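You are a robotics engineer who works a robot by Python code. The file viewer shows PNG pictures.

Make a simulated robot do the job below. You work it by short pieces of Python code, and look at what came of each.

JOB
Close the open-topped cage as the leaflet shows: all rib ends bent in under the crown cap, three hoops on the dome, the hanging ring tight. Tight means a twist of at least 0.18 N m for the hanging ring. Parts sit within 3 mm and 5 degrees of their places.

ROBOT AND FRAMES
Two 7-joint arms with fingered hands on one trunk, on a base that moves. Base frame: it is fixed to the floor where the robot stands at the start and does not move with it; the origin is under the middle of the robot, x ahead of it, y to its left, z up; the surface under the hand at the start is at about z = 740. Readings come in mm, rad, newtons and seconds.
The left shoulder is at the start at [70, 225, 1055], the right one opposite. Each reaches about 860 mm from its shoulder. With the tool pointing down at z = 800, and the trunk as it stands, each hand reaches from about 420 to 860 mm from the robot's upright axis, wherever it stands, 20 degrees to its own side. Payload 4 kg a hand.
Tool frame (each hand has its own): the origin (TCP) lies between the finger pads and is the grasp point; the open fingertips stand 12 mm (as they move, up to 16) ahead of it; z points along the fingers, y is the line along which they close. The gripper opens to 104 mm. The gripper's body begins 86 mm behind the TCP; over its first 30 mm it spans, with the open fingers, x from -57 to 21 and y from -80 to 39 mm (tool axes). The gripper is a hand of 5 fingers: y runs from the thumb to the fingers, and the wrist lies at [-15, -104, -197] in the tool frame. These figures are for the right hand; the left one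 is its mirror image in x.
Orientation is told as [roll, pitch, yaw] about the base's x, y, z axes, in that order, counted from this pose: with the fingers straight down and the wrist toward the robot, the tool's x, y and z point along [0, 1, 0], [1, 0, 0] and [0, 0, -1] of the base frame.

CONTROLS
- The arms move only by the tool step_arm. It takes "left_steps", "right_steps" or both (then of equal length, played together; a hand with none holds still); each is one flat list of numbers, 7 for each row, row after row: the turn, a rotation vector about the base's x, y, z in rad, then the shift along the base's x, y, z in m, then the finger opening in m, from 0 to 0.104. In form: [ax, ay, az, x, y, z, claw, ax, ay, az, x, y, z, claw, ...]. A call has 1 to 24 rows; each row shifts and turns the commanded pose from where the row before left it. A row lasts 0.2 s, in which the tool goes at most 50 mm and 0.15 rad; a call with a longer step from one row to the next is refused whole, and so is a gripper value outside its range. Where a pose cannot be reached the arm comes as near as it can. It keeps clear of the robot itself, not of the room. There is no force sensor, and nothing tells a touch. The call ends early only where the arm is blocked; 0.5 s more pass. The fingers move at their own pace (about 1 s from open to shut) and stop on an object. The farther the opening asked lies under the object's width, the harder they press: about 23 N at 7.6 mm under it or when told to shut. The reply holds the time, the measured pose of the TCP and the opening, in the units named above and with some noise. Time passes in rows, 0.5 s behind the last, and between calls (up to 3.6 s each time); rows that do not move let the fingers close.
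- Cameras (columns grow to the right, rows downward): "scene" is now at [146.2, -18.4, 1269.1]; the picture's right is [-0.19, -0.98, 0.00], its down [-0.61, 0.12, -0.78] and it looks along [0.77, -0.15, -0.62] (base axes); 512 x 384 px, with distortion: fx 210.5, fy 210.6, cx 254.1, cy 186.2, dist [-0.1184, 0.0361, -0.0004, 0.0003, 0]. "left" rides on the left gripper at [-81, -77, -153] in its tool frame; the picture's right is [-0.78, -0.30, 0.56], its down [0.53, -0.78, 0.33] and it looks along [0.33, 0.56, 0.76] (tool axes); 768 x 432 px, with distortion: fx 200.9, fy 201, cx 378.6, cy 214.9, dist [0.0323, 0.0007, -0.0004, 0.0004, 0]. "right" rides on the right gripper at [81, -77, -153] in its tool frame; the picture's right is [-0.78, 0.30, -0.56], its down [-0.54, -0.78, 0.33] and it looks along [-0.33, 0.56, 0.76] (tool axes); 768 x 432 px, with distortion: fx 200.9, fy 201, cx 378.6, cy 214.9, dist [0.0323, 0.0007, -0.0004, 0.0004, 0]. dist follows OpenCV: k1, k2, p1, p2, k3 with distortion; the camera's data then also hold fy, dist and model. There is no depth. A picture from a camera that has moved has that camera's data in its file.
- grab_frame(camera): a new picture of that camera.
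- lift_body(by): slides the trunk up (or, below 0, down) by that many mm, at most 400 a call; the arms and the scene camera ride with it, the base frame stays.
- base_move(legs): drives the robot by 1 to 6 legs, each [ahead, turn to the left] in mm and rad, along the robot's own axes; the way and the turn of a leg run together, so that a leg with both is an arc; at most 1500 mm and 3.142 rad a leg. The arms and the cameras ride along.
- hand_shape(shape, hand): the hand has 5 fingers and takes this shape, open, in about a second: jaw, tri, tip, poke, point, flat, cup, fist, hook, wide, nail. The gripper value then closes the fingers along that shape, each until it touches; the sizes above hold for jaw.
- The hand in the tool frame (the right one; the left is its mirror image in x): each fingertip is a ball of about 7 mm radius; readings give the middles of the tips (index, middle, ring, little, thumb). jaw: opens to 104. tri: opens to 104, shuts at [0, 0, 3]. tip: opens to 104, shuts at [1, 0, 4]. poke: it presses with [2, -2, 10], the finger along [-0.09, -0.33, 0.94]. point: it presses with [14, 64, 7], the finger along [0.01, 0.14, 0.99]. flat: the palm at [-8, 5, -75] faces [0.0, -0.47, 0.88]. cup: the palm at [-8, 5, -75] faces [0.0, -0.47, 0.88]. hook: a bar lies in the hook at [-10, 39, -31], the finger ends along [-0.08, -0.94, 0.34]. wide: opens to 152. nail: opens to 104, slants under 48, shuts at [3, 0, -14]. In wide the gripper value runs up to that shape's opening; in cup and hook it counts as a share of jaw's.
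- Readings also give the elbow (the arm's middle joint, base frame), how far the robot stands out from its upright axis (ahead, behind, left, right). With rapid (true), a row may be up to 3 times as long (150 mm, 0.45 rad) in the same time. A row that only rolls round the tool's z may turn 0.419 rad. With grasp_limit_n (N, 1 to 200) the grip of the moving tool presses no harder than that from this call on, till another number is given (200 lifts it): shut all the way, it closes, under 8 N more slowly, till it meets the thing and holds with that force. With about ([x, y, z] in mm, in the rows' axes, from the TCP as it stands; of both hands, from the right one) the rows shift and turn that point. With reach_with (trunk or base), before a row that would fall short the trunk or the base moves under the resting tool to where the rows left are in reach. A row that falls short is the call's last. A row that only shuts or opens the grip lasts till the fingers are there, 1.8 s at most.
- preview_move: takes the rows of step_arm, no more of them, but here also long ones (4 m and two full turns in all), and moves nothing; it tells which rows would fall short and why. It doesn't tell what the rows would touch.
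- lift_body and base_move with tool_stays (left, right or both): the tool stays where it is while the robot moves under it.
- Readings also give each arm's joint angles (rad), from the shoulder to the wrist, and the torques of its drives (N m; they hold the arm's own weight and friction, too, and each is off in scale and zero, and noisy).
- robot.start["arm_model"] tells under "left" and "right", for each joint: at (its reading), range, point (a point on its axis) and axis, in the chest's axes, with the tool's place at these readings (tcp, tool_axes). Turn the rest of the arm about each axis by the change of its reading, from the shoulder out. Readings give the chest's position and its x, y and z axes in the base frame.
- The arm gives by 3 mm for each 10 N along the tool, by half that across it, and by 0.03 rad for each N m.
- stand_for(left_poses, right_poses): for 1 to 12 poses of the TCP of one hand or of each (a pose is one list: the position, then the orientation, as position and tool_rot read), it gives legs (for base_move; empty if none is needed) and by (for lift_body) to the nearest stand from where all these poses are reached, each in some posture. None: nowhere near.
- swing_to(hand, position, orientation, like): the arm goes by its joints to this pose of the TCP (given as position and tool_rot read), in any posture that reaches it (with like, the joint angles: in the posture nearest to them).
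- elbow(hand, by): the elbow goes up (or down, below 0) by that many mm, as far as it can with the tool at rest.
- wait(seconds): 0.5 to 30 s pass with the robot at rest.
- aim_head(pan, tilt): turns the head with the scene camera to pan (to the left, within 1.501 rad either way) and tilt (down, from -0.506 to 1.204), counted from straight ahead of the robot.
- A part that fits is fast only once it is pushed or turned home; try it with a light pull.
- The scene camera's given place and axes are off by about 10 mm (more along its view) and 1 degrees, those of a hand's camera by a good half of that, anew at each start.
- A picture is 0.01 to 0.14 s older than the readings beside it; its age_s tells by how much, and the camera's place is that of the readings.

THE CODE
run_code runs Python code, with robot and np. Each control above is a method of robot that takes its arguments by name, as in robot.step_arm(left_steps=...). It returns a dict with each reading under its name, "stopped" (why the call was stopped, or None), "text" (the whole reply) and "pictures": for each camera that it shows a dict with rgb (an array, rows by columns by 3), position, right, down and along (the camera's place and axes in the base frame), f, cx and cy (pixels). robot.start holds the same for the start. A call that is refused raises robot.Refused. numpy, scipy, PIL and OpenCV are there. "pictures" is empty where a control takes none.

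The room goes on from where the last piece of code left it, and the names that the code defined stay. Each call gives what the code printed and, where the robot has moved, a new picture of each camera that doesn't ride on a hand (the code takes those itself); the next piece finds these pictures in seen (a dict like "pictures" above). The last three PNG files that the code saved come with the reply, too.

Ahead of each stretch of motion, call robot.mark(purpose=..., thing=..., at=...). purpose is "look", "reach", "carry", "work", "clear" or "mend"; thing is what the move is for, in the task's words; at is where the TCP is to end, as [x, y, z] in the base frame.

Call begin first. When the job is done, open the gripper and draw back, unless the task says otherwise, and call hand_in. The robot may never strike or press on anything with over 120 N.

Request:
begin()

```text
The code runs in /workdir/runs/start0.
time: 0.0
left_position: [459.4, 151.8, 1025.6]
left_tool_rot: [0.0, -0.001, 0.0]
left_grip_width: 103.9
left_shape: jaw
left_fingertips: [[-6.0, 57.2, 2.3], [10.7, 58.9, 4.6], [28.7, 59.2, 0.4], [43.0, 57.0, -18.7], [0.1, -59.2, 2.2]]
left_joint angles: [1.501, 0.693, -0.864, 2.166, 1.208, -2.011, 1.197]
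left_joint torques: [13.97, 0.7, 6.18, -1.38, -0.63, 0.29, -0.05]
left_elbow: [334.9, 424.0, 1049.3]
right_position: [528.3, -317.6, 1082.9]
right_tool_rot: [0.002, 0.001, 0.0]
right_grip_width: 103.6
right_shape: jaw
right_fingertips: [[6.2, 57.8, 3.1], [-11.3, 59.1, 3.5], [-28.3, 59.6, 0.3], [-42.4, 56.7, -19.4], [0.3, -59.4, 1.9]]
right_joint angles: [1.529, 0.965, -0.744, 1.78, -1.899, 1.861, -2.532]
right_joint torques: [12.16, 0.59, 5.87, -0.03, -0.38, -0.54, -0.06]
right_elbow: [269.5, -489.3, 1060.1]
trunk travel left (down, up): [-550.0, 390.0]
robot x, y, heading: [3.2, -1.6, 0.002]
stands out: [605.0, 270.0, 502.0, 568.0]
chest position: [-1.1, -0.0, 1055.6]
chest axes: [[1.0, 0.0, -0.0002], [0.0, 1.0, 0.0001], [0.0002, -0.0001, 1.0]]
head pan, tilt: [-0.188, 0.672]
at 0 s; pictures: scene
```

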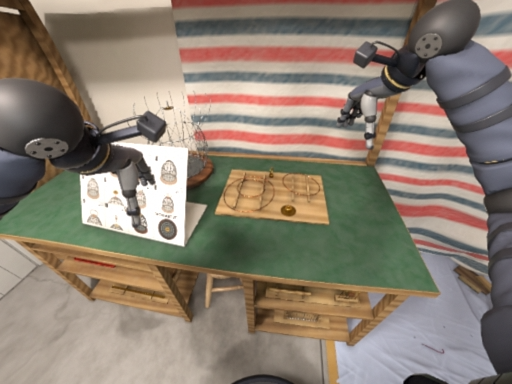

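```python
from PIL import Image
import cv2, json
print(robot.start.keys())
print(robot.start['arm_model'])
def save(p,name,scale=1):
    im=Image.fromarray(p['rgb'])
    if scale!=1: im=im.resize((int(im.width*scale),int(im.height*scale)),Image.LANCZOS)
    im.save(name)
P={}
for c in ['scene','left','right']:
    r=robot.grab_frame(camera=c)
    p=r['pictures'][c]; P[c]=p
    print({k:v for k,v in p.items() if k!='rgb'})
    save(p,c+'.png',3 if c=='scene' else 2)
```

```text
dict_keys(['stopped', 'text', 'time', 'left_position', 'left_tool_rot', 'left_grip_width', 'left_shape', 'left_fingertips', 'left_joint angles', 'left_joint torques', 'left_elbow', 'right_position', 'right_tool_rot', 'right_grip_width', 'right_shape', 'right_fingertips', 'right_joint angles', 'right_joint torques', 'right_elbow', 'trunk travel left (down, up)', 'robot x, y, heading', 'stands out', 'chest position', 'chest axes', 'head pan, tilt', 'pictures', 'arm_model'])
{'left': {'at': [1.50133, 0.69272, -0.86429, 2.16648, 1.20777, -2.0101, 1.19764], 'range': [[-1.15192, 2.96706], [-0.40143, 2.56563], [-2.56563, 2.56563], [0.03491, 2.51327], [-2.86234, 2.86234], [-2.00713, 2.00713], [-3.00197, 3.00197]], 'point': [[69.8, 155.1, 0.1], [69.8, 225.1, 0.1], [145.8, 288.3, -5.2], [333.7, 424.1, -5.2], [353.1, 344.5, 54.1], [354.7, 166.8, 167.6], [387.8, 166.8, 123.7]], 'axis': [[0.0, -1.0, 0.0001], [0.0693, 0.0001, 0.9976], [-0.7677, -0.6386, 0.0533], [0.361, -0.4996, -0.7875], [-0.0076, 0.8428, -0.5382], [-0.7436, -0.3646, -0.5605], [-0.6019, 0.0, 0.7986]], 'slides': [False, False, False, False, False, False, False], 'tcp': [459.2, 151.9, -29.6], 'tool_axes': [[0.0, 1.0, 0.0], [1.0, 0.0, 0.0001], [0.0001, 0.0, -1.0]]}, 'right': {'at': [1.52856, 0.96429, -0.74316, 1.78024, -1.89909, 1.86104, -2.53335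], 'range': [[-1.15192, 2.96706], [-0.40143, 2.56563], [-2.56563, 2.56563], [0.03491, 2.51327], [-2.86234, 2.86234], [-2.00713, 2.00713], [-3.00197, 3.00197]], 'point': [[69.8, -154.9, 0.1], [69.8, -224.9, 0.1], [126.2, -306.3, -2.3], [269.5, -488.4, 6.4], [328.2, -448.5, 78.5], [424.1, -333.0, 226.5], [457.2, -332.9, 182.6]], 'axis': [[0.0, -1.0, 0.0001], [-0.042, -0.0001, -0.9991], [0.5694, -0.8217, -0.0239], [-0.5761, -0.4196, 0.7014], [0.4552, 0.5481, 0.7017], [-0.457, 0.8202, -0.3442], [0.6019, 0.0002, -0.7986]], 'slides': [False, False, False, False, False, False, False], 'tcp': [528.6, -317.9, 29.2], 'tool_axes': [[-0.0007, 1.0, -0.0003], [1.0, 0.0007, 0.0001], [0.0001, -0.0003, -1.0]]}}
{'position': array([ 146.2,  -18.4, 1269.1]), 'right': array([-0.1875, -0.9823,  0.    ]), 'down': array([-0.6117,  0.1168, -0.7824]), 'along': array([ 0.7685, -0.1467, -0.6228]), 'f': 210.5, 'cx': 254.1, 'cy': 186.2, 'fy': 210.6, 'dist': array([-0.1184,  0.0361, -0.0004,  0.0003,  0.    ]), 'model': 'radial', 'age_s': 0.015}
{'position': array([ 382.1,   71. , 1177.4]), 'right': array([-0.2949, -0.7762, -0.5573]), 'down': array([-0.7769,  0.5343, -0.3329]), 'along': array([ 0.5562,  0.3348, -0.7606]), 'f': 200.9, 'cx': 378.6, 'cy': 214.9, 'fy': 201.0, 'dist': array([ 0.0323,  0.0007, -0.0004,  0.0004,  0.    ]), 'model': 'radial', 'age_s': 0.042}
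{'position': array([ 450.9, -236. , 1235.6]), 'right': array([ 0.2962, -0.7762,  0.5567]), 'down': array([-0.7771, -0.5347, -0.3321]), 'along': array([ 0.5554, -0.3342, -0.7615]), 'f': 200.9, 'cx': 378.6, 'cy': 214.9, 'fy': 201.0, 'dist': array([ 0.0323,  0.0007, -0.0004,  0.0004,  0.    ]), 'model': 'radial', 'age_s': 0.045}
at 0 s; pictures: scene.png, left.png, right.png
```

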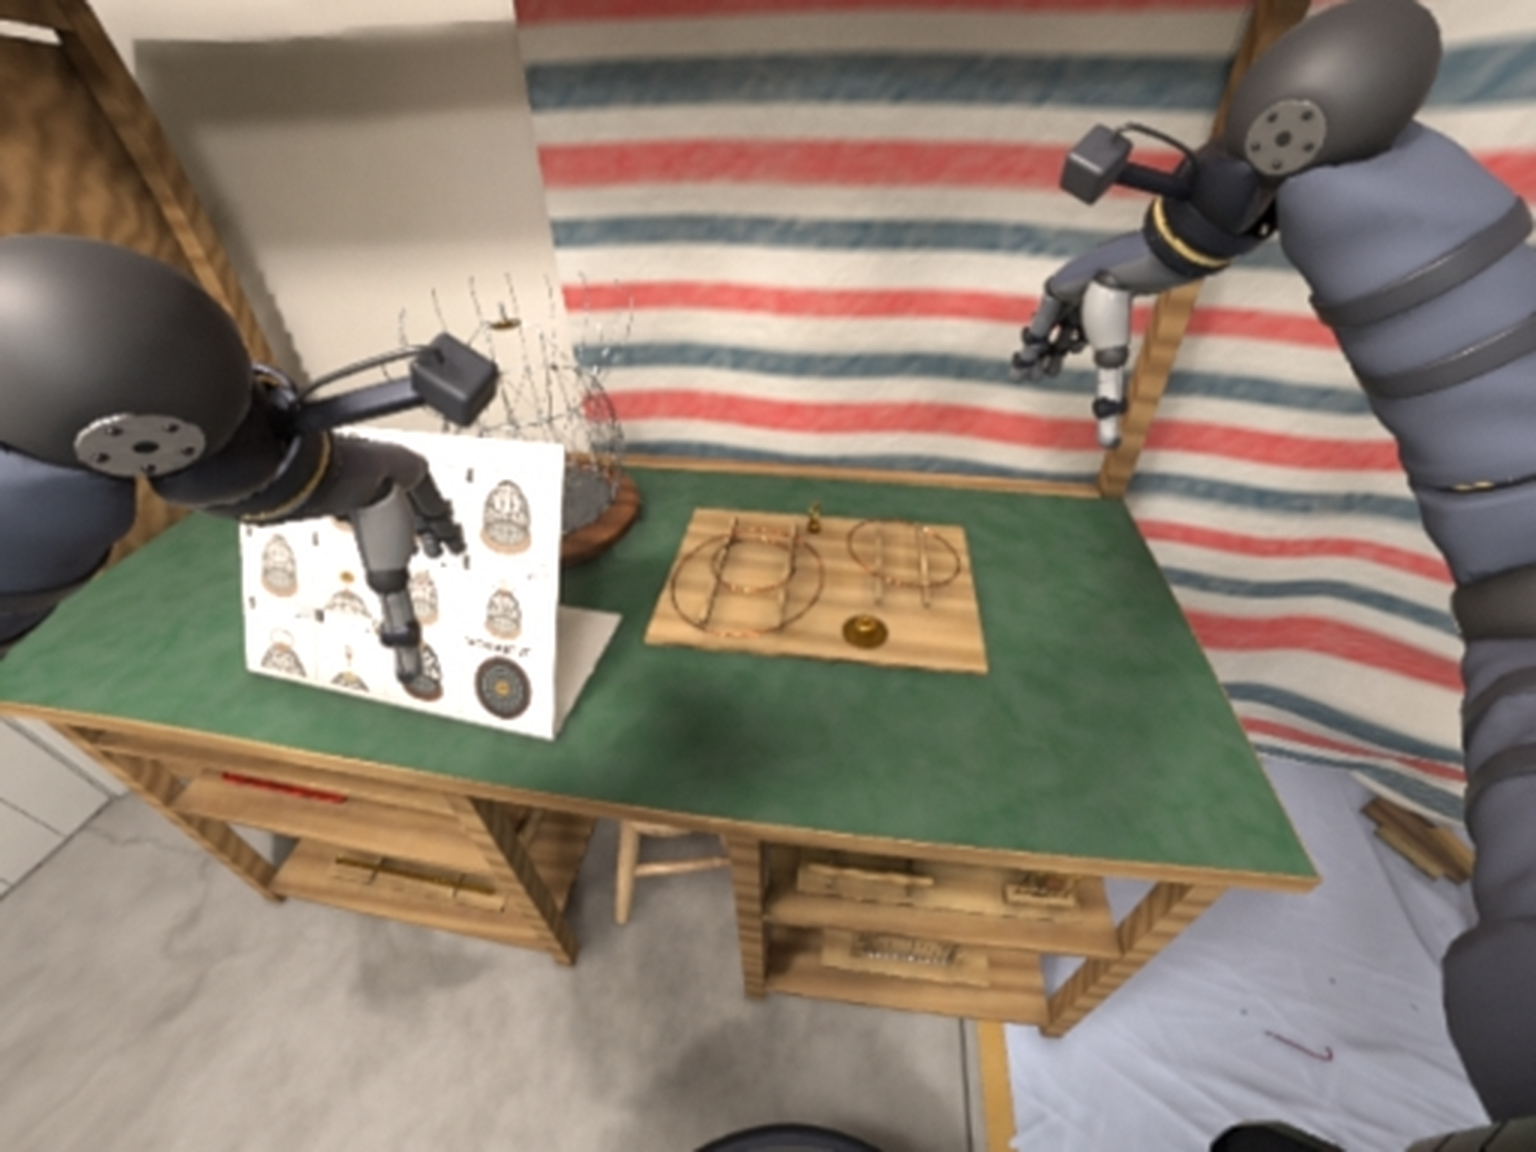

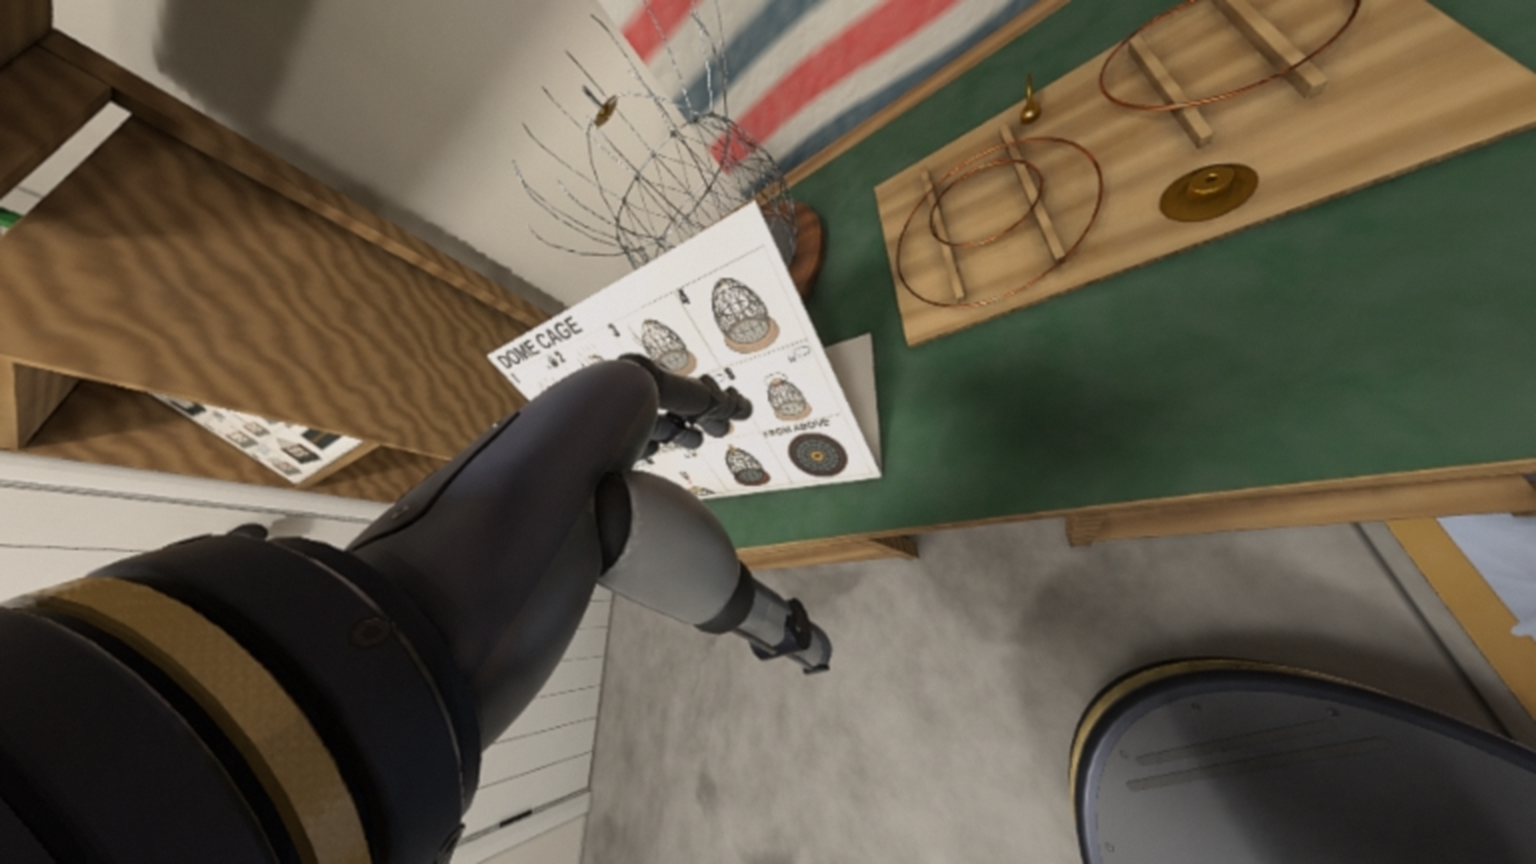

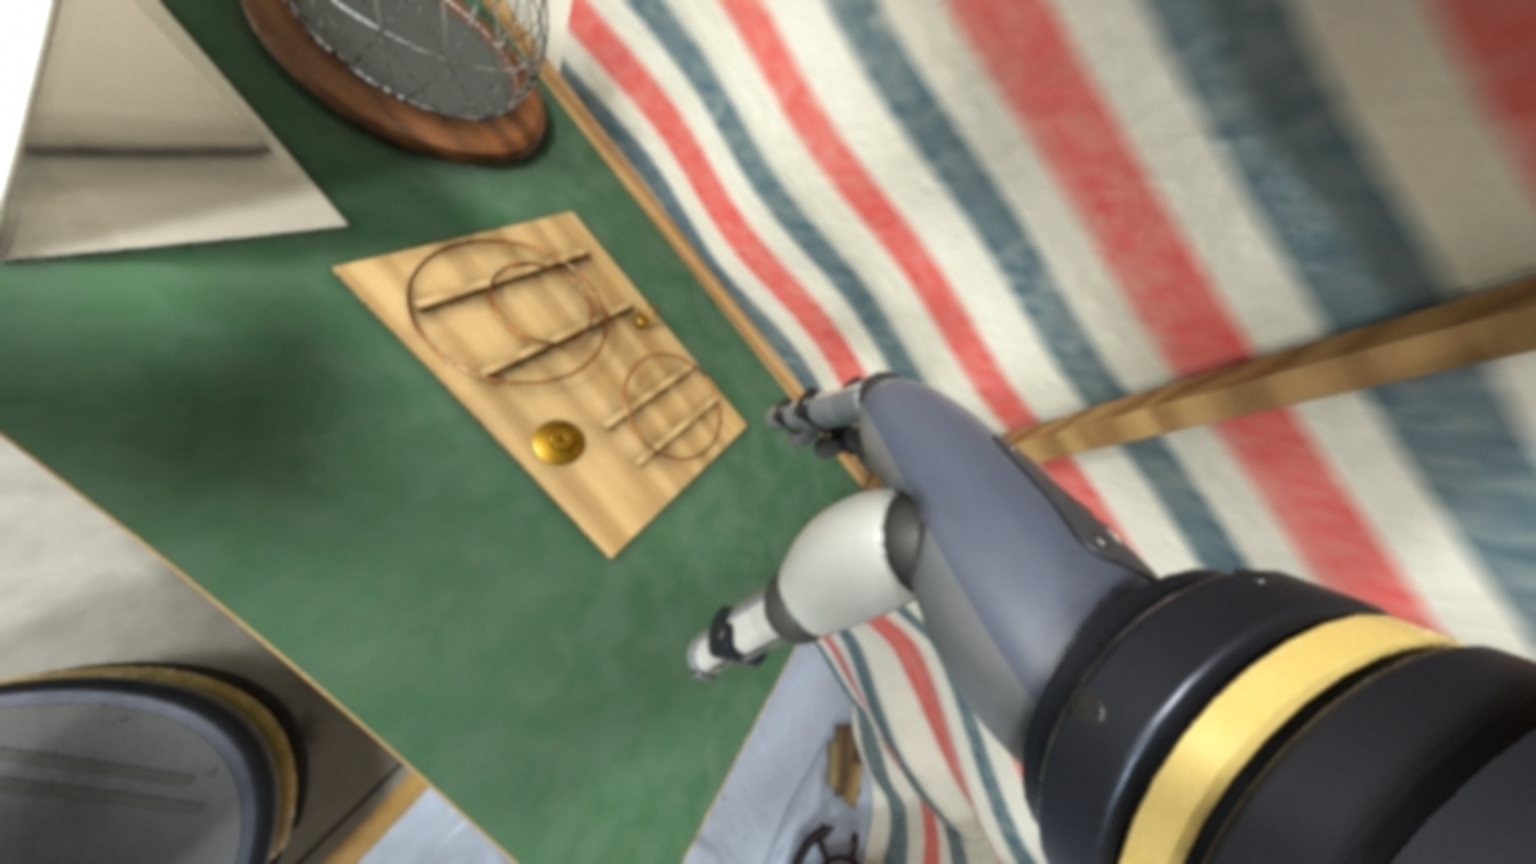

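```python
from scipy.spatial.transform import Rotation as Rot
def K(p): return np.array([[p['f'],0,p['cx']],[0,p['fy'],p['cy']],[0,0,1.]])
def Rc(p):
    R=np.array([p['right'],p['down'],p['along']],float)
    U,_,Vt=np.linalg.svd(R); return U@Vt
def ray(p,uv):
    n=cv2.undistortPointsIter(np.array([[uv]],float),K(p),np.array(p['dist'],float),None,None,(cv2.TERM_CRITERIA_COUNT|cv2.TERM_CRITERIA_EPS,100,1e-10))[0,0]
    d=Rc(p).T@np.array([n[0],n[1],1.]); return np.array(p['position'],float),d/np.linalg.norm(d)
def onz(p,uv,z):
    o,d=ray(p,uv); return o+d*(z-o[2])/d[2]
def proj(p,X):
    X=np.atleast_2d(np.array(X,float)); Y=(X-p['position'])@Rc(p).T
    x=Y[:,0]/Y[:,2]; y=Y[:,1]/Y[:,2]; k1,k2,p1,p2,k3=p['dist']; r2=x*x+y*y
    f=1+k1*r2+k2*r2*r2+k3*r2**3
    xd=x*f+2*p1*x*y+p2*(r2+2*x*x); yd=y*f+p1*(r2+2*y*y)+2*p2*x*y
    return np.c_[p['f']*xd+p['cx'],p['fy']*yd+p['cy']]
def tri(obs):
    A=np.zeros((3,3));b=np.zeros(3);L=[]
    for p,uv in obs:
        o,d=ray(p,uv);M=np.eye(3)-np.outer(d,d);A+=M;b+=M@o;L.append((o,M))
    X=np.linalg.solve(A,b)
    return X,[round(float(np.linalg.norm(M@(X-o))),1) for o,M in L]
def grab(c,n=4):
    ps=[robot.grab_frame(camera=c)['pictures'][c] for i in range(n)]
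    p=dict(ps[-1]); p['rgb']=np.mean([q['rgb'].astype(float) for q in ps],0).round().astype(np.uint8)
    for k in ['position','right','down','along']: p[k]=np.mean([q[k] for q in ps],0)
    return p
def crop(p,box,s,name,grid=0,pts=None,gamma=1):
    x0,y0,x1,y1=box
    a=p['rgb'][y0:y1,x0:x1]
    if gamma!=1: a=(255*(a/255.)**gamma).astype(np.uint8)
    a=np.ascontiguousarray(np.array(Image.fromarray(a).resize(((x1-x0)*s,(y1-y0)*s),Image.BICUBIC)))
    if grid:
        for x in range((x0//grid+1)*grid,x1,grid):
            X=int((x-x0+.5)*s); cv2.line(a,(X,0),(X,10),(255,255,0),1); cv2.putText(a,str(x),(X-12,22),0,.4,(255,0,255),1)
        for y in range((y0//grid+1)*grid,y1,grid):
            Y=int((y-y0+.5)*s); cv2.line(a,(0,Y),(10,Y),(255,255,0),1); cv2.putText(a,str(y),(12,Y+4),0,.4,(255,0,255),1)
    if pts is not None:
        for u,v in pts:
            if np.isfinite(u) and abs(u)<1e4 and abs(v)<1e4: cv2.circle(a,(int((u-x0+.5)*s),int((v-y0+.5)*s)),2,(0,255,0),-1)
    Image.fromarray(a).save(name)
np.set_printoptions(precision=2,suppress=True,linewidth=150)
S0=grab('scene');L0=grab('left');R0=grab('right')
crop(L0,(230,0,460,260),5,'a.png',20)
crop(S0,(70,80,230,255),7,'b.png',20)
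for nm,uv in dict(leafBR=(185,246),leafBL=(82,223),leafback=(207,205),bd1=(215,213),bd2=(329,223),bd3=(324,176),bd4=(232,170),tFR=(439,293),tBR=(374,166),tFL=(0,235),cap=(288,210),ring=(271,175),base=(213,167),base2=(188,187)).items(): print(nm,onz(S0,uv,740))
print(tri([(S0,(168,108)),(L0,(303,55))]))
print(tri([(S0,(187.7,148.3)),(L0,(377,100.5))]))
print(tri([(S0,(185,246)),(L0,(441,238))]))
print(tri([(S0,(288.3,209.5)),(L0,(605,91)),(R0,(279.5,219))]))
```

```text
leafBR [553.11 116.73 740.  ]
leafBL [708.17 491.15 740.  ]
leafback [723.11  46.61 740.  ]
bd1 [676.94  19.56 740.  ]
bd2 [ 556.96 -352.95  740.  ]
bd3 [ 812.   -455.53  740.  ]
bd4 [932.02 -67.65 740.  ]
tFR [ 268.8  -532.88  740.  ]
tBR [ 843.77 -736.42  740.  ]
tFL [699.51 749.67 740.  ]
cap [ 643.41 -235.76  740.  ]
ring [ 861.83 -229.49  740.  ]
base [973.27  15.65 740.  ]
base2 [844.32 121.87 740.  ]
(array([ 916.05,  149.42, 1046.26]), [10.0, 10.0])
(array([840.06,  89.66, 915.48]), [0.4, 0.4])
(array([557.31, 130.76, 731.52]), [12.0, 12.0])
(array([ 631.12, -223.8 ,  758.08]), [6.8, 3.2, 3.9])
at 0 s; pictures: a.png, b.png
```

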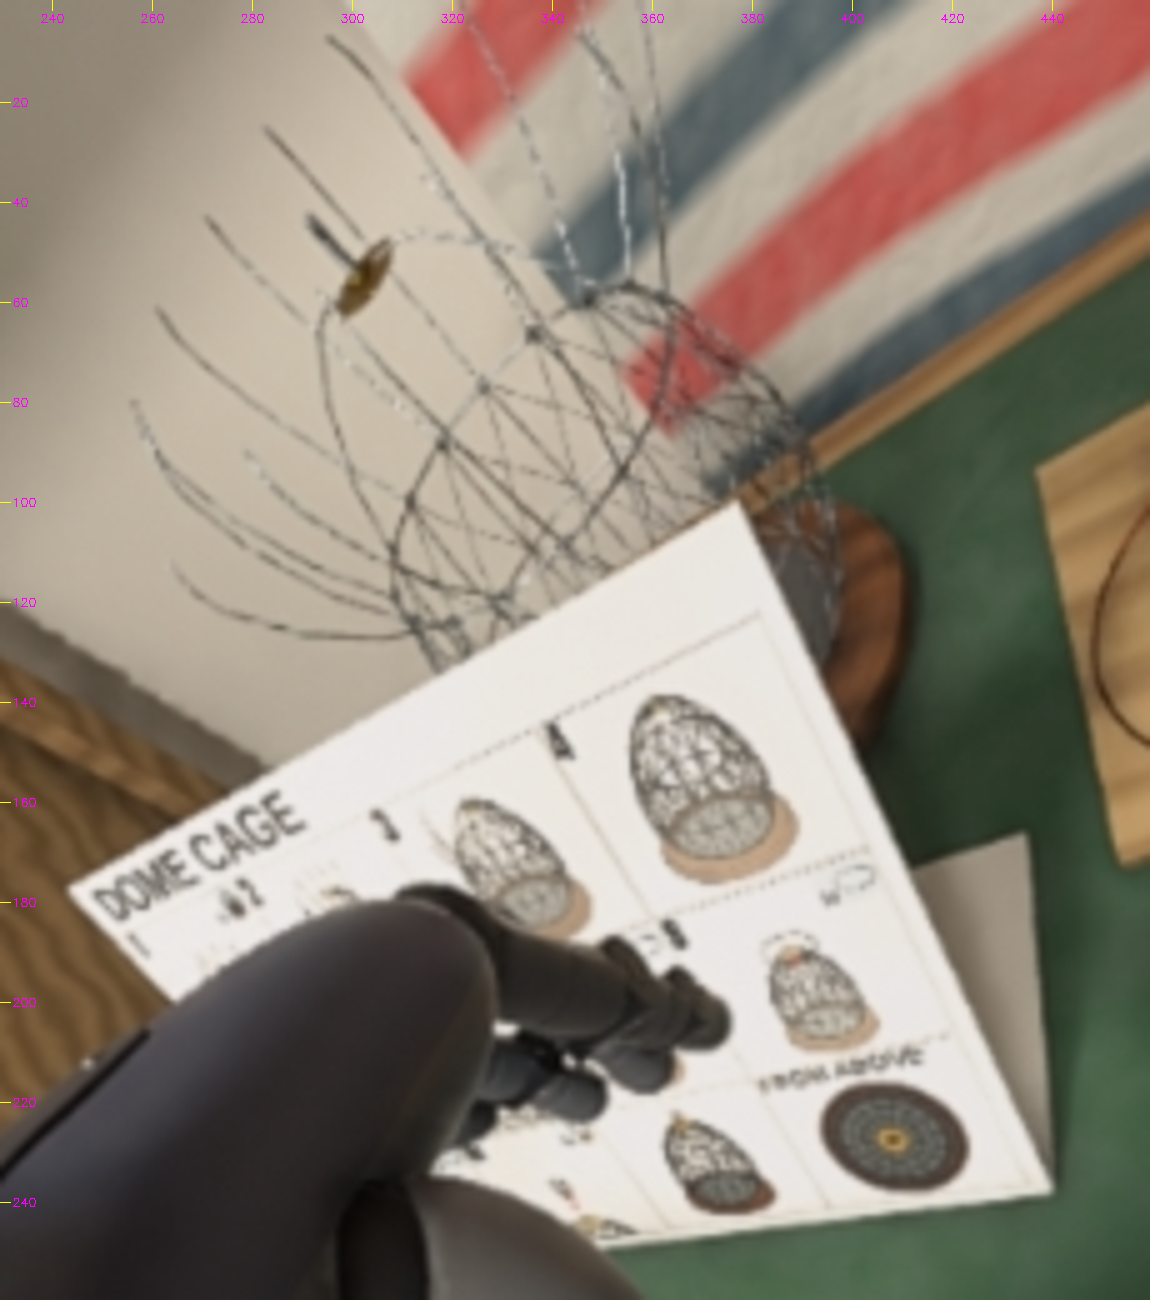

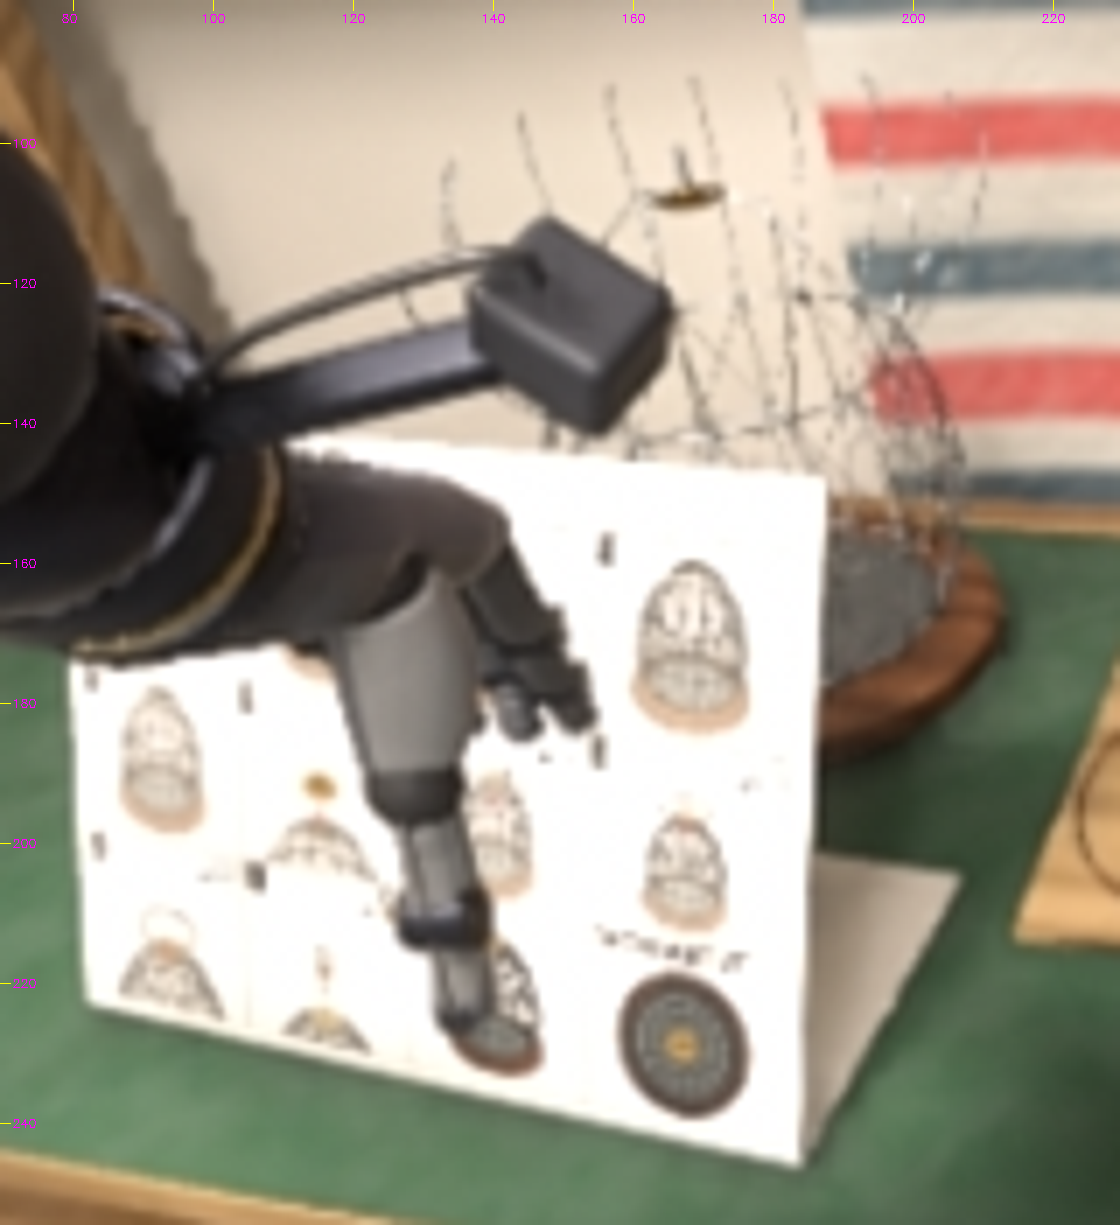

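```python
from scipy.optimize import least_squares
def leafpts(x):
    bx,by,yaw,W,H,lean,D=x
    n=np.array([np.cos(yaw),np.sin(yaw),0]);l=np.array([-np.sin(yaw),np.cos(yaw),0]);up=n*np.sin(lean)+np.array([0,0,np.cos(lean)])
    BR=np.array([bx,by,740.])
    return dict(BR=BR,BL=BR+W*l,TR=BR+H*up,TL=BR+H*up+W*l,back=BR+D*n),n,l,up
obs=[(S0,'BR',(184,245.5)),(S0,'BL',(81.5,222)),(S0,'TR',(187.3,147.8)),(S0,'back',(206.5,204.5)),(L0,'TR',(377,100)),(L0,'TL',(243,177)),(L0,'BR',(440,238)),(L0,'back',(434.5,166)),(R0,'back',(174,112.5)),(R0,'BR',(0,130))]
f=lambda x:np.concatenate([proj(p,leafpts(x)[0][k])[0]-uv for p,k,uv in obs])
s=least_squares(f,[553,117,-.35,420,297,.35,180]);print(s.x,s.fun); LF=leafpts(s.x);print(LF)
AM=robot.start['arm_model']
def fk(h,q,full=False):
    m=AM[h];R=np.eye(3);t=np.zeros(3);pts=[];axs=[]
    for i in range(7):
        a=np.array(m['axis'][i]);a=a/np.linalg.norm(a);p=np.array(m['point'][i])
        pts.append(R@p+t);axs.append(R@a)
        Ri=Rot.from_rotvec(a*(q[i]-m['at'][i])).as_matrix()
        t=t+R@(p-Ri@p);R=R@Ri
    P=R@np.array(m['tcp'])+t;Rt=R@np.array(m['tool_axes']).T
    return (P,Rt,np.array(pts),np.array(axs)) if full else (P,Rt)
R00=np.array([[0,1,0],[1,0,0],[0,0,-1.]]).T
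def rpy2R(r): return Rot.from_euler('xyz',r).as_matrix()@R00
def R2rpy(R): return Rot.from_matrix(R@R00.T).as_euler('xyz')
print(robot.start['text'])
print(fk('left',robot.start['left_joint angles'],True))
print([a for a in dir(robot) if not a.startswith('_')])
```

```text
[556.88 135.48  -0.41 404.34 298.79   0.47 187.57] [-5.13  0.31 -2.59 -0.54 -6.19 -2.2  -3.39 -0.1   1.15 -0.31  2.47 -0.77  2.1  -3.32  1.9  -1.14  0.15  0.85  0.17  1.89]
({'BR': array([556.88, 135.48, 740.  ]), 'BL': array([717.97, 506.34, 740.  ]), 'TR': array([ 681.98,   81.14, 1005.84]), 'TL': array([ 843.06,  452.01, 1005.84]), 'back': array([728.93,  60.75, 740.  ])}, array([ 0.92, -0.4 ,  0.  ]), array([0.4 , 0.92, 0.  ]), array([ 0.42, -0.18,  0.89]))
time: 0.0
left_position: [459.4, 151.8, 1025.6]
left_tool_rot: [0.0, -0.001, 0.0]
left_grip_width: 103.9
left_shape: jaw
left_fingertips: [[-6.0, 57.2, 2.3], [10.7, 58.9, 4.6], [28.7, 59.2, 0.4], [43.0, 57.0, -18.7], [0.1, -59.2, 2.2]]
left_joint angles: [1.501, 0.693, -0.864, 2.166, 1.208, -2.011, 1.197]
left_joint torques: [13.97, 0.7, 6.18, -1.38, -0.63, 0.29, -0.05]
left_elbow: [334.9, 424.0, 1049.3]
right_position: [528.3, -317.6, 1082.9]
right_tool_rot: [0.002, 0.001, 0.0]
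right_grip_width: 103.6
right_shape: jaw
right_fingertips: [[6.2, 57.8, 3.1], [-11.3, 59.1, 3.5], [-28.3, 59.6, 0.3], [-42.4, 56.7, -19.4], [0.3, -59.4, 1.9]]
right_joint angles: [1.529, 0.965, -0.744, 1.78, -1.899, 1.861, -2.532]
right_joint torques: [12.16, 0.59, 5.87, -0.03, -0.38, -0.54, -0.06]
right_elbow: [269.5, -489.3, 1060.1]
trunk travel left (down, up): [-550.0, 390.0]
robot x, y, heading: [3.2, -1.6, 0.002]
stands out: [605.0, 270.0, 502.0, 568.0]
chest position: [-1.1, -0.0, 1055.6]
chest axes: [[1.0, 0.0, -0.0002], [0.0, 1.0, 0.0001], [0.0002, -0.0001, 1.0]]
head pan, tilt: [-0.188, 0.672]
(array([459.21, 152.25, -29.69]), array([[-0.,  1., -0.],
       [ 1.,  0.,  0.],
       [ 0., -0., -1.]]), array([[ 69.8 , 155.1 ,   0.1 ],
       [ 69.8 , 225.1 ,   0.1 ],
       [145.78, 288.32,  -5.22],
       [333.64, 424.18,  -5.28],
       [353.12, 344.61,  54.04],
       [354.88, 166.96, 167.61],
       [387.94, 167.  , 123.68]]), array([[ 0.  , -1.  ,  0.  ],
       [ 0.07,  0.  ,  1.  ],
       [-0.77, -0.64,  0.05],
       [ 0.36, -0.5 , -0.79],
       [-0.01,  0.84, -0.54],
       [-0.74, -0.37, -0.56],
       [-0.6 , -0.  ,  0.8 ]]))
['Refused', 'start']
at 0 s; pictures: none, as the robot has not moved
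```

```python
from scipy.optimize import minimize
from scipy import ndimage as ndi
ST=dict(robot.start)
def upd(r):
    global ST
    for k,v in r.items():
        if k not in('pictures',): ST[k]=v
    return r
def chest():
    return np.array(ST['chest position'],float),np.array(ST['chest axes'],float).T
def pose(h): return np.array(ST[h+'_position'],float),rpy2R(ST[h+'_tool_rot'])
def qq(h): return np.array(ST[h+'_joint angles'],float)
def ik(h,P,R,q0,ch=None,margin=0.03,wreg=0.5):
    c,Rch=ch if ch is not None else chest()
    Pl=Rch.T@(np.array(P)-c);Rl=Rch.T@R
    rg=np.array(AM[h]['range']);lo=rg[:,0]+margin;hi=rg[:,1]-margin
    q0=np.clip(q0,lo+1e-4,hi-1e-4)
    def f(q):
        p,r=fk(h,q);return np.r_[p-Pl,200*Rot.from_matrix(r@Rl.T).as_rotvec(),wreg*(q-q0)]
    def J(q):
        p,r,pts,ax=fk(h,q,True);return np.r_[np.cross(ax,p-pts).T,200*ax.T,wreg*np.eye(7)]
    s=least_squares(f,q0,J,bounds=(lo,hi),max_nfev=60)
    return s.x,np.linalg.norm(s.fun[:6])
# camera mounts in tool frame
CM={}
for h,p in(('left',L0),('right',R0)):
    P_,R_=pose(h);CM[h]=(R_.T@(p['position']-P_),Rc(p)@R_);print(CM[h])
def vcam(h,P,R):
    t,Rm=CM[h];Rw=Rm@R.T;p=dict(L0);p.update(position=P+R@t,right=Rw[0],down=Rw[1],along=Rw[2]);return p
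mk=np.zeros((432,768),np.uint8)
cv2.fillPoly(mk,[np.array([[0,298],[110,262],[175,268],[262,200],[310,175],[355,186],[377,205],[345,240],[372,280],[416,315],[412,338],[360,318],[300,297],[285,335],[240,378],[232,432],[0,432]])],1)
free=1-mk;free[0]=0;free[-1]=0;free[:,0]=0;free[:,-1]=0
SD=ndi.distance_transform_edt(free)-ndi.distance_transform_edt(1-free)
def sd(uv):
    c=np.clip(uv,[0,0],[767,431]);return ndi.map_coordinates(SD,[c[:,1],c[:,0]],order=1)-np.linalg.norm(uv-c,axis=1)
HL=np.array([[-6,59,3,10],[11,59,4,10],[28,60,0,10],[43,57,-19,10],[0,-60,2,10],[-6,62,-35,14],[43,58,-45,14],[0,-55,-40,15],[-5,40,-75,22],[40,40,-75,22],[0,-45,-80,25],[18,-30,-115,45],[15,-70,-155,45],[15,-104,-197,55],[-81,-77,-160,35]],float)
lp,ln,ll,lu=LF;nn=np.cross(ll,lu);nn*=-np.sign(nn[0])
g=np.array([[a,b] for a in(15,110,200,300,390) for b in(8,130,255)],float);G=lp['BR']+g[:,:1]*ll+g[:,1:]*lu
def leafdist(X):
    d=X-lp['BR'];a=np.clip(d@ll,0,405);b=np.clip(d@lu,0,299)
    return np.linalg.norm(d-a[:,None]*ll-b[:,None]*lu,axis=1)*np.where((d@nn<0)&(a>0)&(a<405)&(b>0)&(b<299),-1,1)
c0,Rch=chest()
def ev(q,G=G):
    P,R=fk('left',q);P=P+c0;p=vcam('left',P,R)
    dep=(G-p['position'])@p['along']
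    uv=proj(p,G);Ja=proj(p,G+ll)-uv;Jb=proj(p,G+lu)-uv
    sv=np.linalg.svd(np.stack([Ja,Jb],2),compute_uv=False)
    X=P+HL[:,:3]@R.T
    return sv[:,1],sd(uv),np.r_[leafdist(X)-HL[:,3],X[:,2]-740-HL[:,3]],dep
def cost(q,G=G):
    s,m,c,dep=ev(q,G)
    return -np.mean(np.log(s+1e-3))-.5*np.log(s.min()+1e-3)+1e-3*np.sum(np.minimum(m-6,0)**2)+3e-3*np.sum(np.minimum(c-35,0)**2)+1e-2*np.sum(np.minimum(dep-30,0)**2)+0.03*np.sum((q-qq('left'))**2)
rg=np.array(AM['left']['range'])+[.05,-.05]
rng=np.random.default_rng(0);res=[]
for i in range(25):
    q0=np.clip(qq('left')+rng.normal(size=7)*.45*(i>0),rg[:,0],rg[:,1])
    s=minimize(cost,q0,bounds=rg,method='SLSQP',options=dict(maxiter=150));res.append((s.fun,s.x))
res.sort(key=lambda a:a[0])
for fv,q in res[:8]:
    P_,R_=fk('left',q);s,m,c,dep=ev(q);print(round(fv,2),q,P_+c0,R2rpy(R_),s.min().round(2),s.mean().round(2),m.min().round(),c.min().round())
```

```text
(array([ -80.8 ,  -77.15, -151.88]), array([[-0.78, -0.3 ,  0.56],
       [ 0.53, -0.78,  0.33],
       [ 0.33,  0.56,  0.76]]))
(array([  81.91,  -77.55, -152.46]), array([[-0.78,  0.3 , -0.56],
       [-0.54, -0.78,  0.33],
       [-0.34,  0.56,  0.76]]))
0.23 [ 1.72  0.5  -1.22  0.7   1.65 -1.2  -1.3 ] [ 773.95  273.74 1037.15] [ 0.58  0.05 -1.26] 1.0 1.06 5.0 35.0
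0.55 [ 1.28  0.73 -0.31  0.61  1.62 -1.2  -0.59] [730.55 440.72 993.94] [-0.55 -0.52 -0.15] 0.72 0.84 4.0 35.0
0.56 [ 0.68  0.61  0.41  0.9   1.32 -1.32 -0.59] [642.28 480.89 809.14] [-0.69 -0.39  0.02] 0.7 0.87 4.0 35.0
0.58 [ 1.27  0.51  0.37  0.65  0.95 -1.42 -0.63] [730.24 436.39 996.92] [-0.53 -0.52 -0.16] 0.72 0.84 4.0 35.0
0.63 [ 1.42  1.06 -1.22  1.96  0.97 -0.8  -0.68] [640.2  232.61 993.91] [ 1.1   0.09 -1.31] 0.55 0.87 5.0 35.0
0.66 [ 1.38  0.6  -0.01  0.52  1.12 -1.46 -1.16] [722.55 448.08 980.81] [ 0.07 -0.44 -0.74] 0.71 0.82 3.0 35.0
0.71 [ 1.64  0.44 -0.86  1.47  0.67 -1.26  2.69] [ 718.4   103.92 1274.9 ] [-1.67  0.53  0.79] 0.67 0.68 4.0 185.0
0.83 [ 1.11  1.49 -1.56  1.65  1.    0.19  1.1 ] [580.94 437.63 823.81] [-0.7  -0.48  0.29] 0.51 0.78 3.0 45.0
at 0 s; pictures: none, as the robot has not moved
```

```python
for uv in [(120,0),(130,25),(160,50),(200,72),(245,82),(268,78),(274,62),(268,40)]: print('R base',onz(R0,uv,750))
for uv in [(188,186),(200,181),(210,173),(212.5,166),(207,157)]: print('S base',onz(S0,uv,750))
for uv in [(402,148),(409,134),(411,118),(407,106),(398,100)]: print('L base',onz(L0,uv,750))
for z in (1020,1040,1060,1080):print(z,onz(L0,(303,55),z),onz(S0,(168,107.5),z))
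```

```text
R base [880.54 259.41 750.  ]
R base [842.83 215.5  750.  ]
R base [835.39 161.21 750.  ]
R base [851.09  98.02 750.  ]
R base [912.48  37.91 750.  ]
R base [978.43  17.58 750.  ]
R base [1047.61   41.27  750.  ]
R base [1106.69   94.43  750.  ]
S base [837.72 119.58 750.  ]
S base [862.32  71.86 750.  ]
S base [912.52  29.51 750.  ]
S base [966.41  16.97 750.  ]
S base [1052.43   40.84  750.  ]
L base [848.09 111.53 750.  ]
L base [876.39  73.71 750.  ]
L base [926.93  43.46 750.  ]
L base [985.24  32.1  750.  ]
L base [1042.88   42.86  750.  ]
1020 [1053.18  179.73 1020.  ] [ 990.98  156.46 1020.  ]
1040 [ 967.91  165.92 1040.  ] [ 923.16  142.42 1040.  ]
1060 [ 882.64  152.1  1060.  ] [ 855.33  128.38 1060.  ]
1080 [ 797.37  138.28 1080.  ] [ 787.5   114.35 1080.  ]
at 0 s; pictures: none, as the robot has not moved
```

```python
def armpts(h,q,c):
    P,R,pts,ax=fk(h,q,True)
    H=HL.copy()
    if h=='right':H[:,0]*=-1
    X=P+H[:,:3]@R.T;r=list(H[:,3])
    F=[pts[3]+(pts[5]-pts[3])*t for t in(0,.25,.5,.75)]
    return np.vstack([X,F])+c,np.array(r+[60,55,50,50])
def clear(q,h='left'):
    X,r=armpts(h,q,c0)
    dc=np.hypot(np.maximum(np.hypot(X[:,0]-985,X[:,1]-178)-160,0),np.maximum(X[:,2]-1100,0))
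    return np.r_[leafdist(X)-r,X[:,2]-740-r,dc-r]
def cost(q,G=G,qref=None):
    s,m,c,dep=ev(q,G);c=clear(q)
    return -np.mean(np.log(s+1e-3))-.5*np.log(s.min()+1e-3)+1e-3*np.sum(np.minimum(m-6,0)**2)+3e-3*np.sum(np.minimum(c-35,0)**2)+1e-2*np.sum(np.minimum(dep-30,0)**2)+0.03*np.sum((q-qq('left'))**2)
res2=[]
for i in range(24):
    q0=res[i][1] if i<8 else np.clip(qq('left')+rng.normal(size=7)*.5,rg[:,0],rg[:,1])
    s=minimize(cost,q0,bounds=rg,method='SLSQP',options=dict(maxiter=150));res2.append((s.fun,s.x))
res2.sort(key=lambda a:a[0])
for fv,q in res2[:10]:
    P_,R_=fk('left',q);s,m,c,dep=ev(q);print(round(fv,2),q,P_+c0,R2rpy(R_),s.min().round(2),s.mean().round(2),m.min().round(),clear(q).min().round(),vcam('left',P_+c0,R_)['position'])
```

```text
0.25 [ 1.58  0.59 -0.94  1.04  1.4  -1.26 -1.19] [ 745.78  257.54 1054.09] [ 0.69  0.06 -1.31] 0.92 1.02 5.0 34.0 [ 573.35  287.64 1124.13]
0.31 [ 1.91  0.67 -1.66  1.05  1.91 -0.96 -1.21] [ 745.29  255.69 1054.26] [ 0.69  0.06 -1.31] 0.91 1.02 5.0 35.0 [ 572.59  284.98 1124.01]
0.38 [ 1.54  0.69 -0.99  1.37  1.28 -1.2  -0.96] [ 715.49  231.38 1061.14] [ 0.8   0.08 -1.27] 0.74 0.96 5.0 35.0 [ 535.71  251.46 1114.29]
0.55 [ 1.28  0.73 -0.31  0.61  1.62 -1.2  -0.59] [730.55 440.72 993.94] [-0.55 -0.52 -0.15] 0.72 0.84 4.0 35.0 [ 581.45  473.64 1104.55]
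0.56 [ 1.53  0.58 -0.39  0.57  1.3  -1.42 -1.5 ] [ 750.1   395.78 1047.46] [ 0.55 -0.24 -1.2 ] 0.78 0.9 3.0 46.0 [ 577.44  432.32 1113.78]
0.56 [ 0.65  0.71  0.2   0.89  1.53 -1.21 -0.58] [642.68 482.05 809.12] [-0.68 -0.39  0.01] 0.7 0.87 4.0 35.0 [506.45 513.74 935.55]
0.56 [ 1.3   0.65 -0.04  0.52  1.37 -1.3  -0.65] [732.   445.84 992.45] [-0.57 -0.52 -0.15] 0.73 0.84 5.0 34.0 [ 583.09  481.77 1102.37]
0.66 [ 1.38  0.6  -0.01  0.52  1.12 -1.46 -1.16] [722.54 448.08 980.81] [ 0.07 -0.44 -0.74] 0.71 0.82 3.0 35.0 [ 563.89  469.49 1080.41]
0.67 [ 0.13  0.81  0.18  1.82  1.01 -1.08  1.52] [580.52 386.08 835.46] [-1.09  0.45  0.84] 0.54 0.82 4.0 34.0 [503.44 445.1  997.08]
0.68 [ 1.11  1.13 -1.38  0.86 -0.09  0.78  2.03] [652.21 487.2  814.11] [-0.66 -0.48  0.01] 0.72 0.88 4.0 35.0 [505.02 515.4  928.51]
at 0 s; pictures: none, as the robot has not moved
```

```python
from scipy.spatial.transform import Slerp
CMD={h:[*pose(h),104.] for h in('left','right')}
def path(h,wps,vmax=45,wmax=0.135,start=None,n=None):
    """wps: list of (P,R,grip) ; None keeps. returns list of poses"""
    P,R,g=start or CMD[h];out=[]
    for w in wps:
        P1=P if w[0] is None else np.array(w[0],float);R1=R if w[1] is None else w[1];g1=g if len(w)<3 or w[2] is None else w[2]
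        rv=Rot.from_matrix(R1@R.T).as_rotvec();v=w[3] if len(w)>3 else vmax
        k=max(1,int(np.ceil(max(np.linalg.norm(P1-P)/v,np.linalg.norm(rv)/wmax)-1e-6)))
        for i in range(1,k+1):
            t=i/k;out.append((P+(P1-P)*t,Rot.from_rotvec(rv*t).as_matrix()@R,g+(g1-g)*t))
        P,R,g=P1,R1,g1
    return out
def rows(h,ps,start=None):
    P,R,g=start or CMD[h];o=[]
    for P1,R1,g1 in ps:
        o+=[*Rot.from_matrix(R1@R.T).as_rotvec(),*((P1-P)/1000),g1/1000];P,R=P1,R1
    return [float(x) for x in o]
def status(hs=('left','right')):
    for h in hs:
        P,R=pose(h);print(h,P,np.round(ST[h+'_tool_rot'],3),'g',ST[h+'_grip_width'],'err',P-CMD[h][0],np.round(Rot.from_matrix(R@CMD[h][1].T).as_rotvec()*1000),'q',qq(h))
def play(left=None,right=None,quiet=False,**kw):
    D={h:list(p) for h,p in(('left',left),('right',right)) if p}
    n=max(len(p) for p in D.values())
    for h in D: D[h]+=[D[h][-1]]*(n-len(D[h]))
    for i in range(0,n,24):
        r=upd(robot.step_arm(**{h+'_steps':rows(h,D[h][i:i+24]) for h in D},**kw))
        for h in D: CMD[h]=list(D[h][i:i+24][-1])
        if r['stopped']:
            print('STOPPED',r['stopped']);status(D)
            for h in D: CMD[h][:2]=pose(h)
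            return r
    if not quiet: status(D)
    return r
def preview(h,ps,**kw):
    r=robot.preview_move(**{h+'_steps':rows(h,ps[:24])},**kw);return r['text']
Rl=rpy2R([.69,.06,-1.31])
ps=path('left',[([590,215,1075],Slerp([0,1],Rot.from_matrix([CMD['left'][1],Rl]))(.55).as_matrix(),104),([738,259,1058],Rl,104)],vmax=35)
q=qq('left')
for P_,R_,g_ in ps:
    q,e=ik('left',P_,R_,q);print(P_,q,round(e,1),clear(q).min().round())
print(preview('left',ps))
```

```text
[ 478.06  160.83 1032.66] [ 1.51  0.72 -0.88  2.12  1.18 -1.93  1.02] 0.0 145.0
[ 496.71  169.86 1039.71] [ 1.52  0.74 -0.88  2.07  1.16 -1.87  0.85] 0.0 135.0
[ 515.37  178.89 1046.77] [ 1.52  0.76 -0.89  2.02  1.15 -1.8   0.68] 0.0 127.0
[ 534.03  187.91 1053.83] [ 1.53  0.77 -0.89  1.96  1.15 -1.74  0.51] 0.0 118.0
[ 552.69  196.94 1060.89] [ 1.53  0.78 -0.88  1.9   1.16 -1.67  0.34] 0.0 110.0
[ 571.34  205.97 1067.94] [ 1.54  0.78 -0.88  1.83  1.17 -1.61  0.17] 0.0 103.0
[ 590.  215. 1075.] [ 1.54  0.78 -0.88  1.76  1.19 -1.56 -0.  ] 0.0 98.0
[ 619.6  223.8 1071.6] [ 1.53  0.76 -0.89  1.66  1.2  -1.48 -0.21] 0.0 80.0
[ 649.2  232.6 1068.2] [ 1.52  0.74 -0.89  1.55  1.23 -1.41 -0.43] 0.0 63.0
[ 678.8  241.4 1064.8] [ 1.52  0.71 -0.89  1.42  1.27 -1.36 -0.66] 0.0 49.0
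[ 708.4  250.2 1061.4] [ 1.53  0.66 -0.89  1.26  1.31 -1.32 -0.91] 0.0 39.0
[ 738.  259. 1058.] [ 1.55  0.6  -0.88  1.08  1.36 -1.3  -1.17] 0.0 35.0
every row is in reach
left fingertips at the last pose, as now bent (base frame): [[751.0, 203.0, 1048.0], [764.0, 205.0, 1058.0], [775.0, 205.0, 1072.0], [774.0, 207.0, 1096.0], [724.0, 316.0, 1060.0]]
at 0 s; pictures: scene
```

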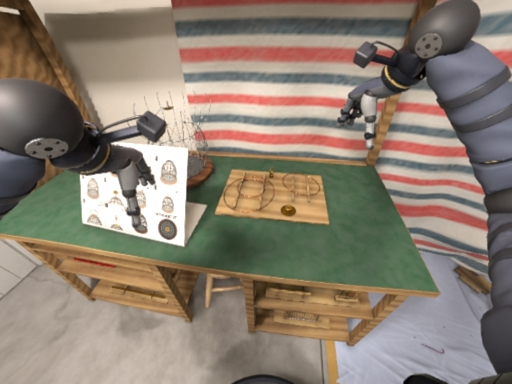

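```python
robot.mark(purpose='look',thing='leaflet',at=[738,259,1058])
play(left=ps)
L1=grab('left',8);S1=grab('scene',6)
save(L1,'a.png',2)
def rectify(p,a0,a1,b0,b1,s,LFx=None):
    lp,ln,ll,lu=LFx or LF
    A,B=np.meshgrid(np.arange(a1,a0,-1/s),np.arange(b1,b0,-1/s))
    X=lp['BR']+A.reshape(-1,1)*ll+B.reshape(-1,1)*lu
    uv=proj(p,X).reshape(*A.shape,2).astype(np.float32)
    return cv2.remap(p['rgb'],uv[...,0],uv[...,1],cv2.INTER_LANCZOS4)
Image.fromarray(rectify(L1,-15,425,-15,310,3.5)).save('b.png')
```

```text
left [ 737.6  258.7 1058.1] [ 0.69  0.06 -1.31] g 103.9 err [-0.4 -0.3  0.1] [ 1. -2.  1.] q [ 1.57  0.61 -0.93  1.09  1.39 -1.28 -1.16]
at 3 s; pictures: scene, a.png, b.png
```

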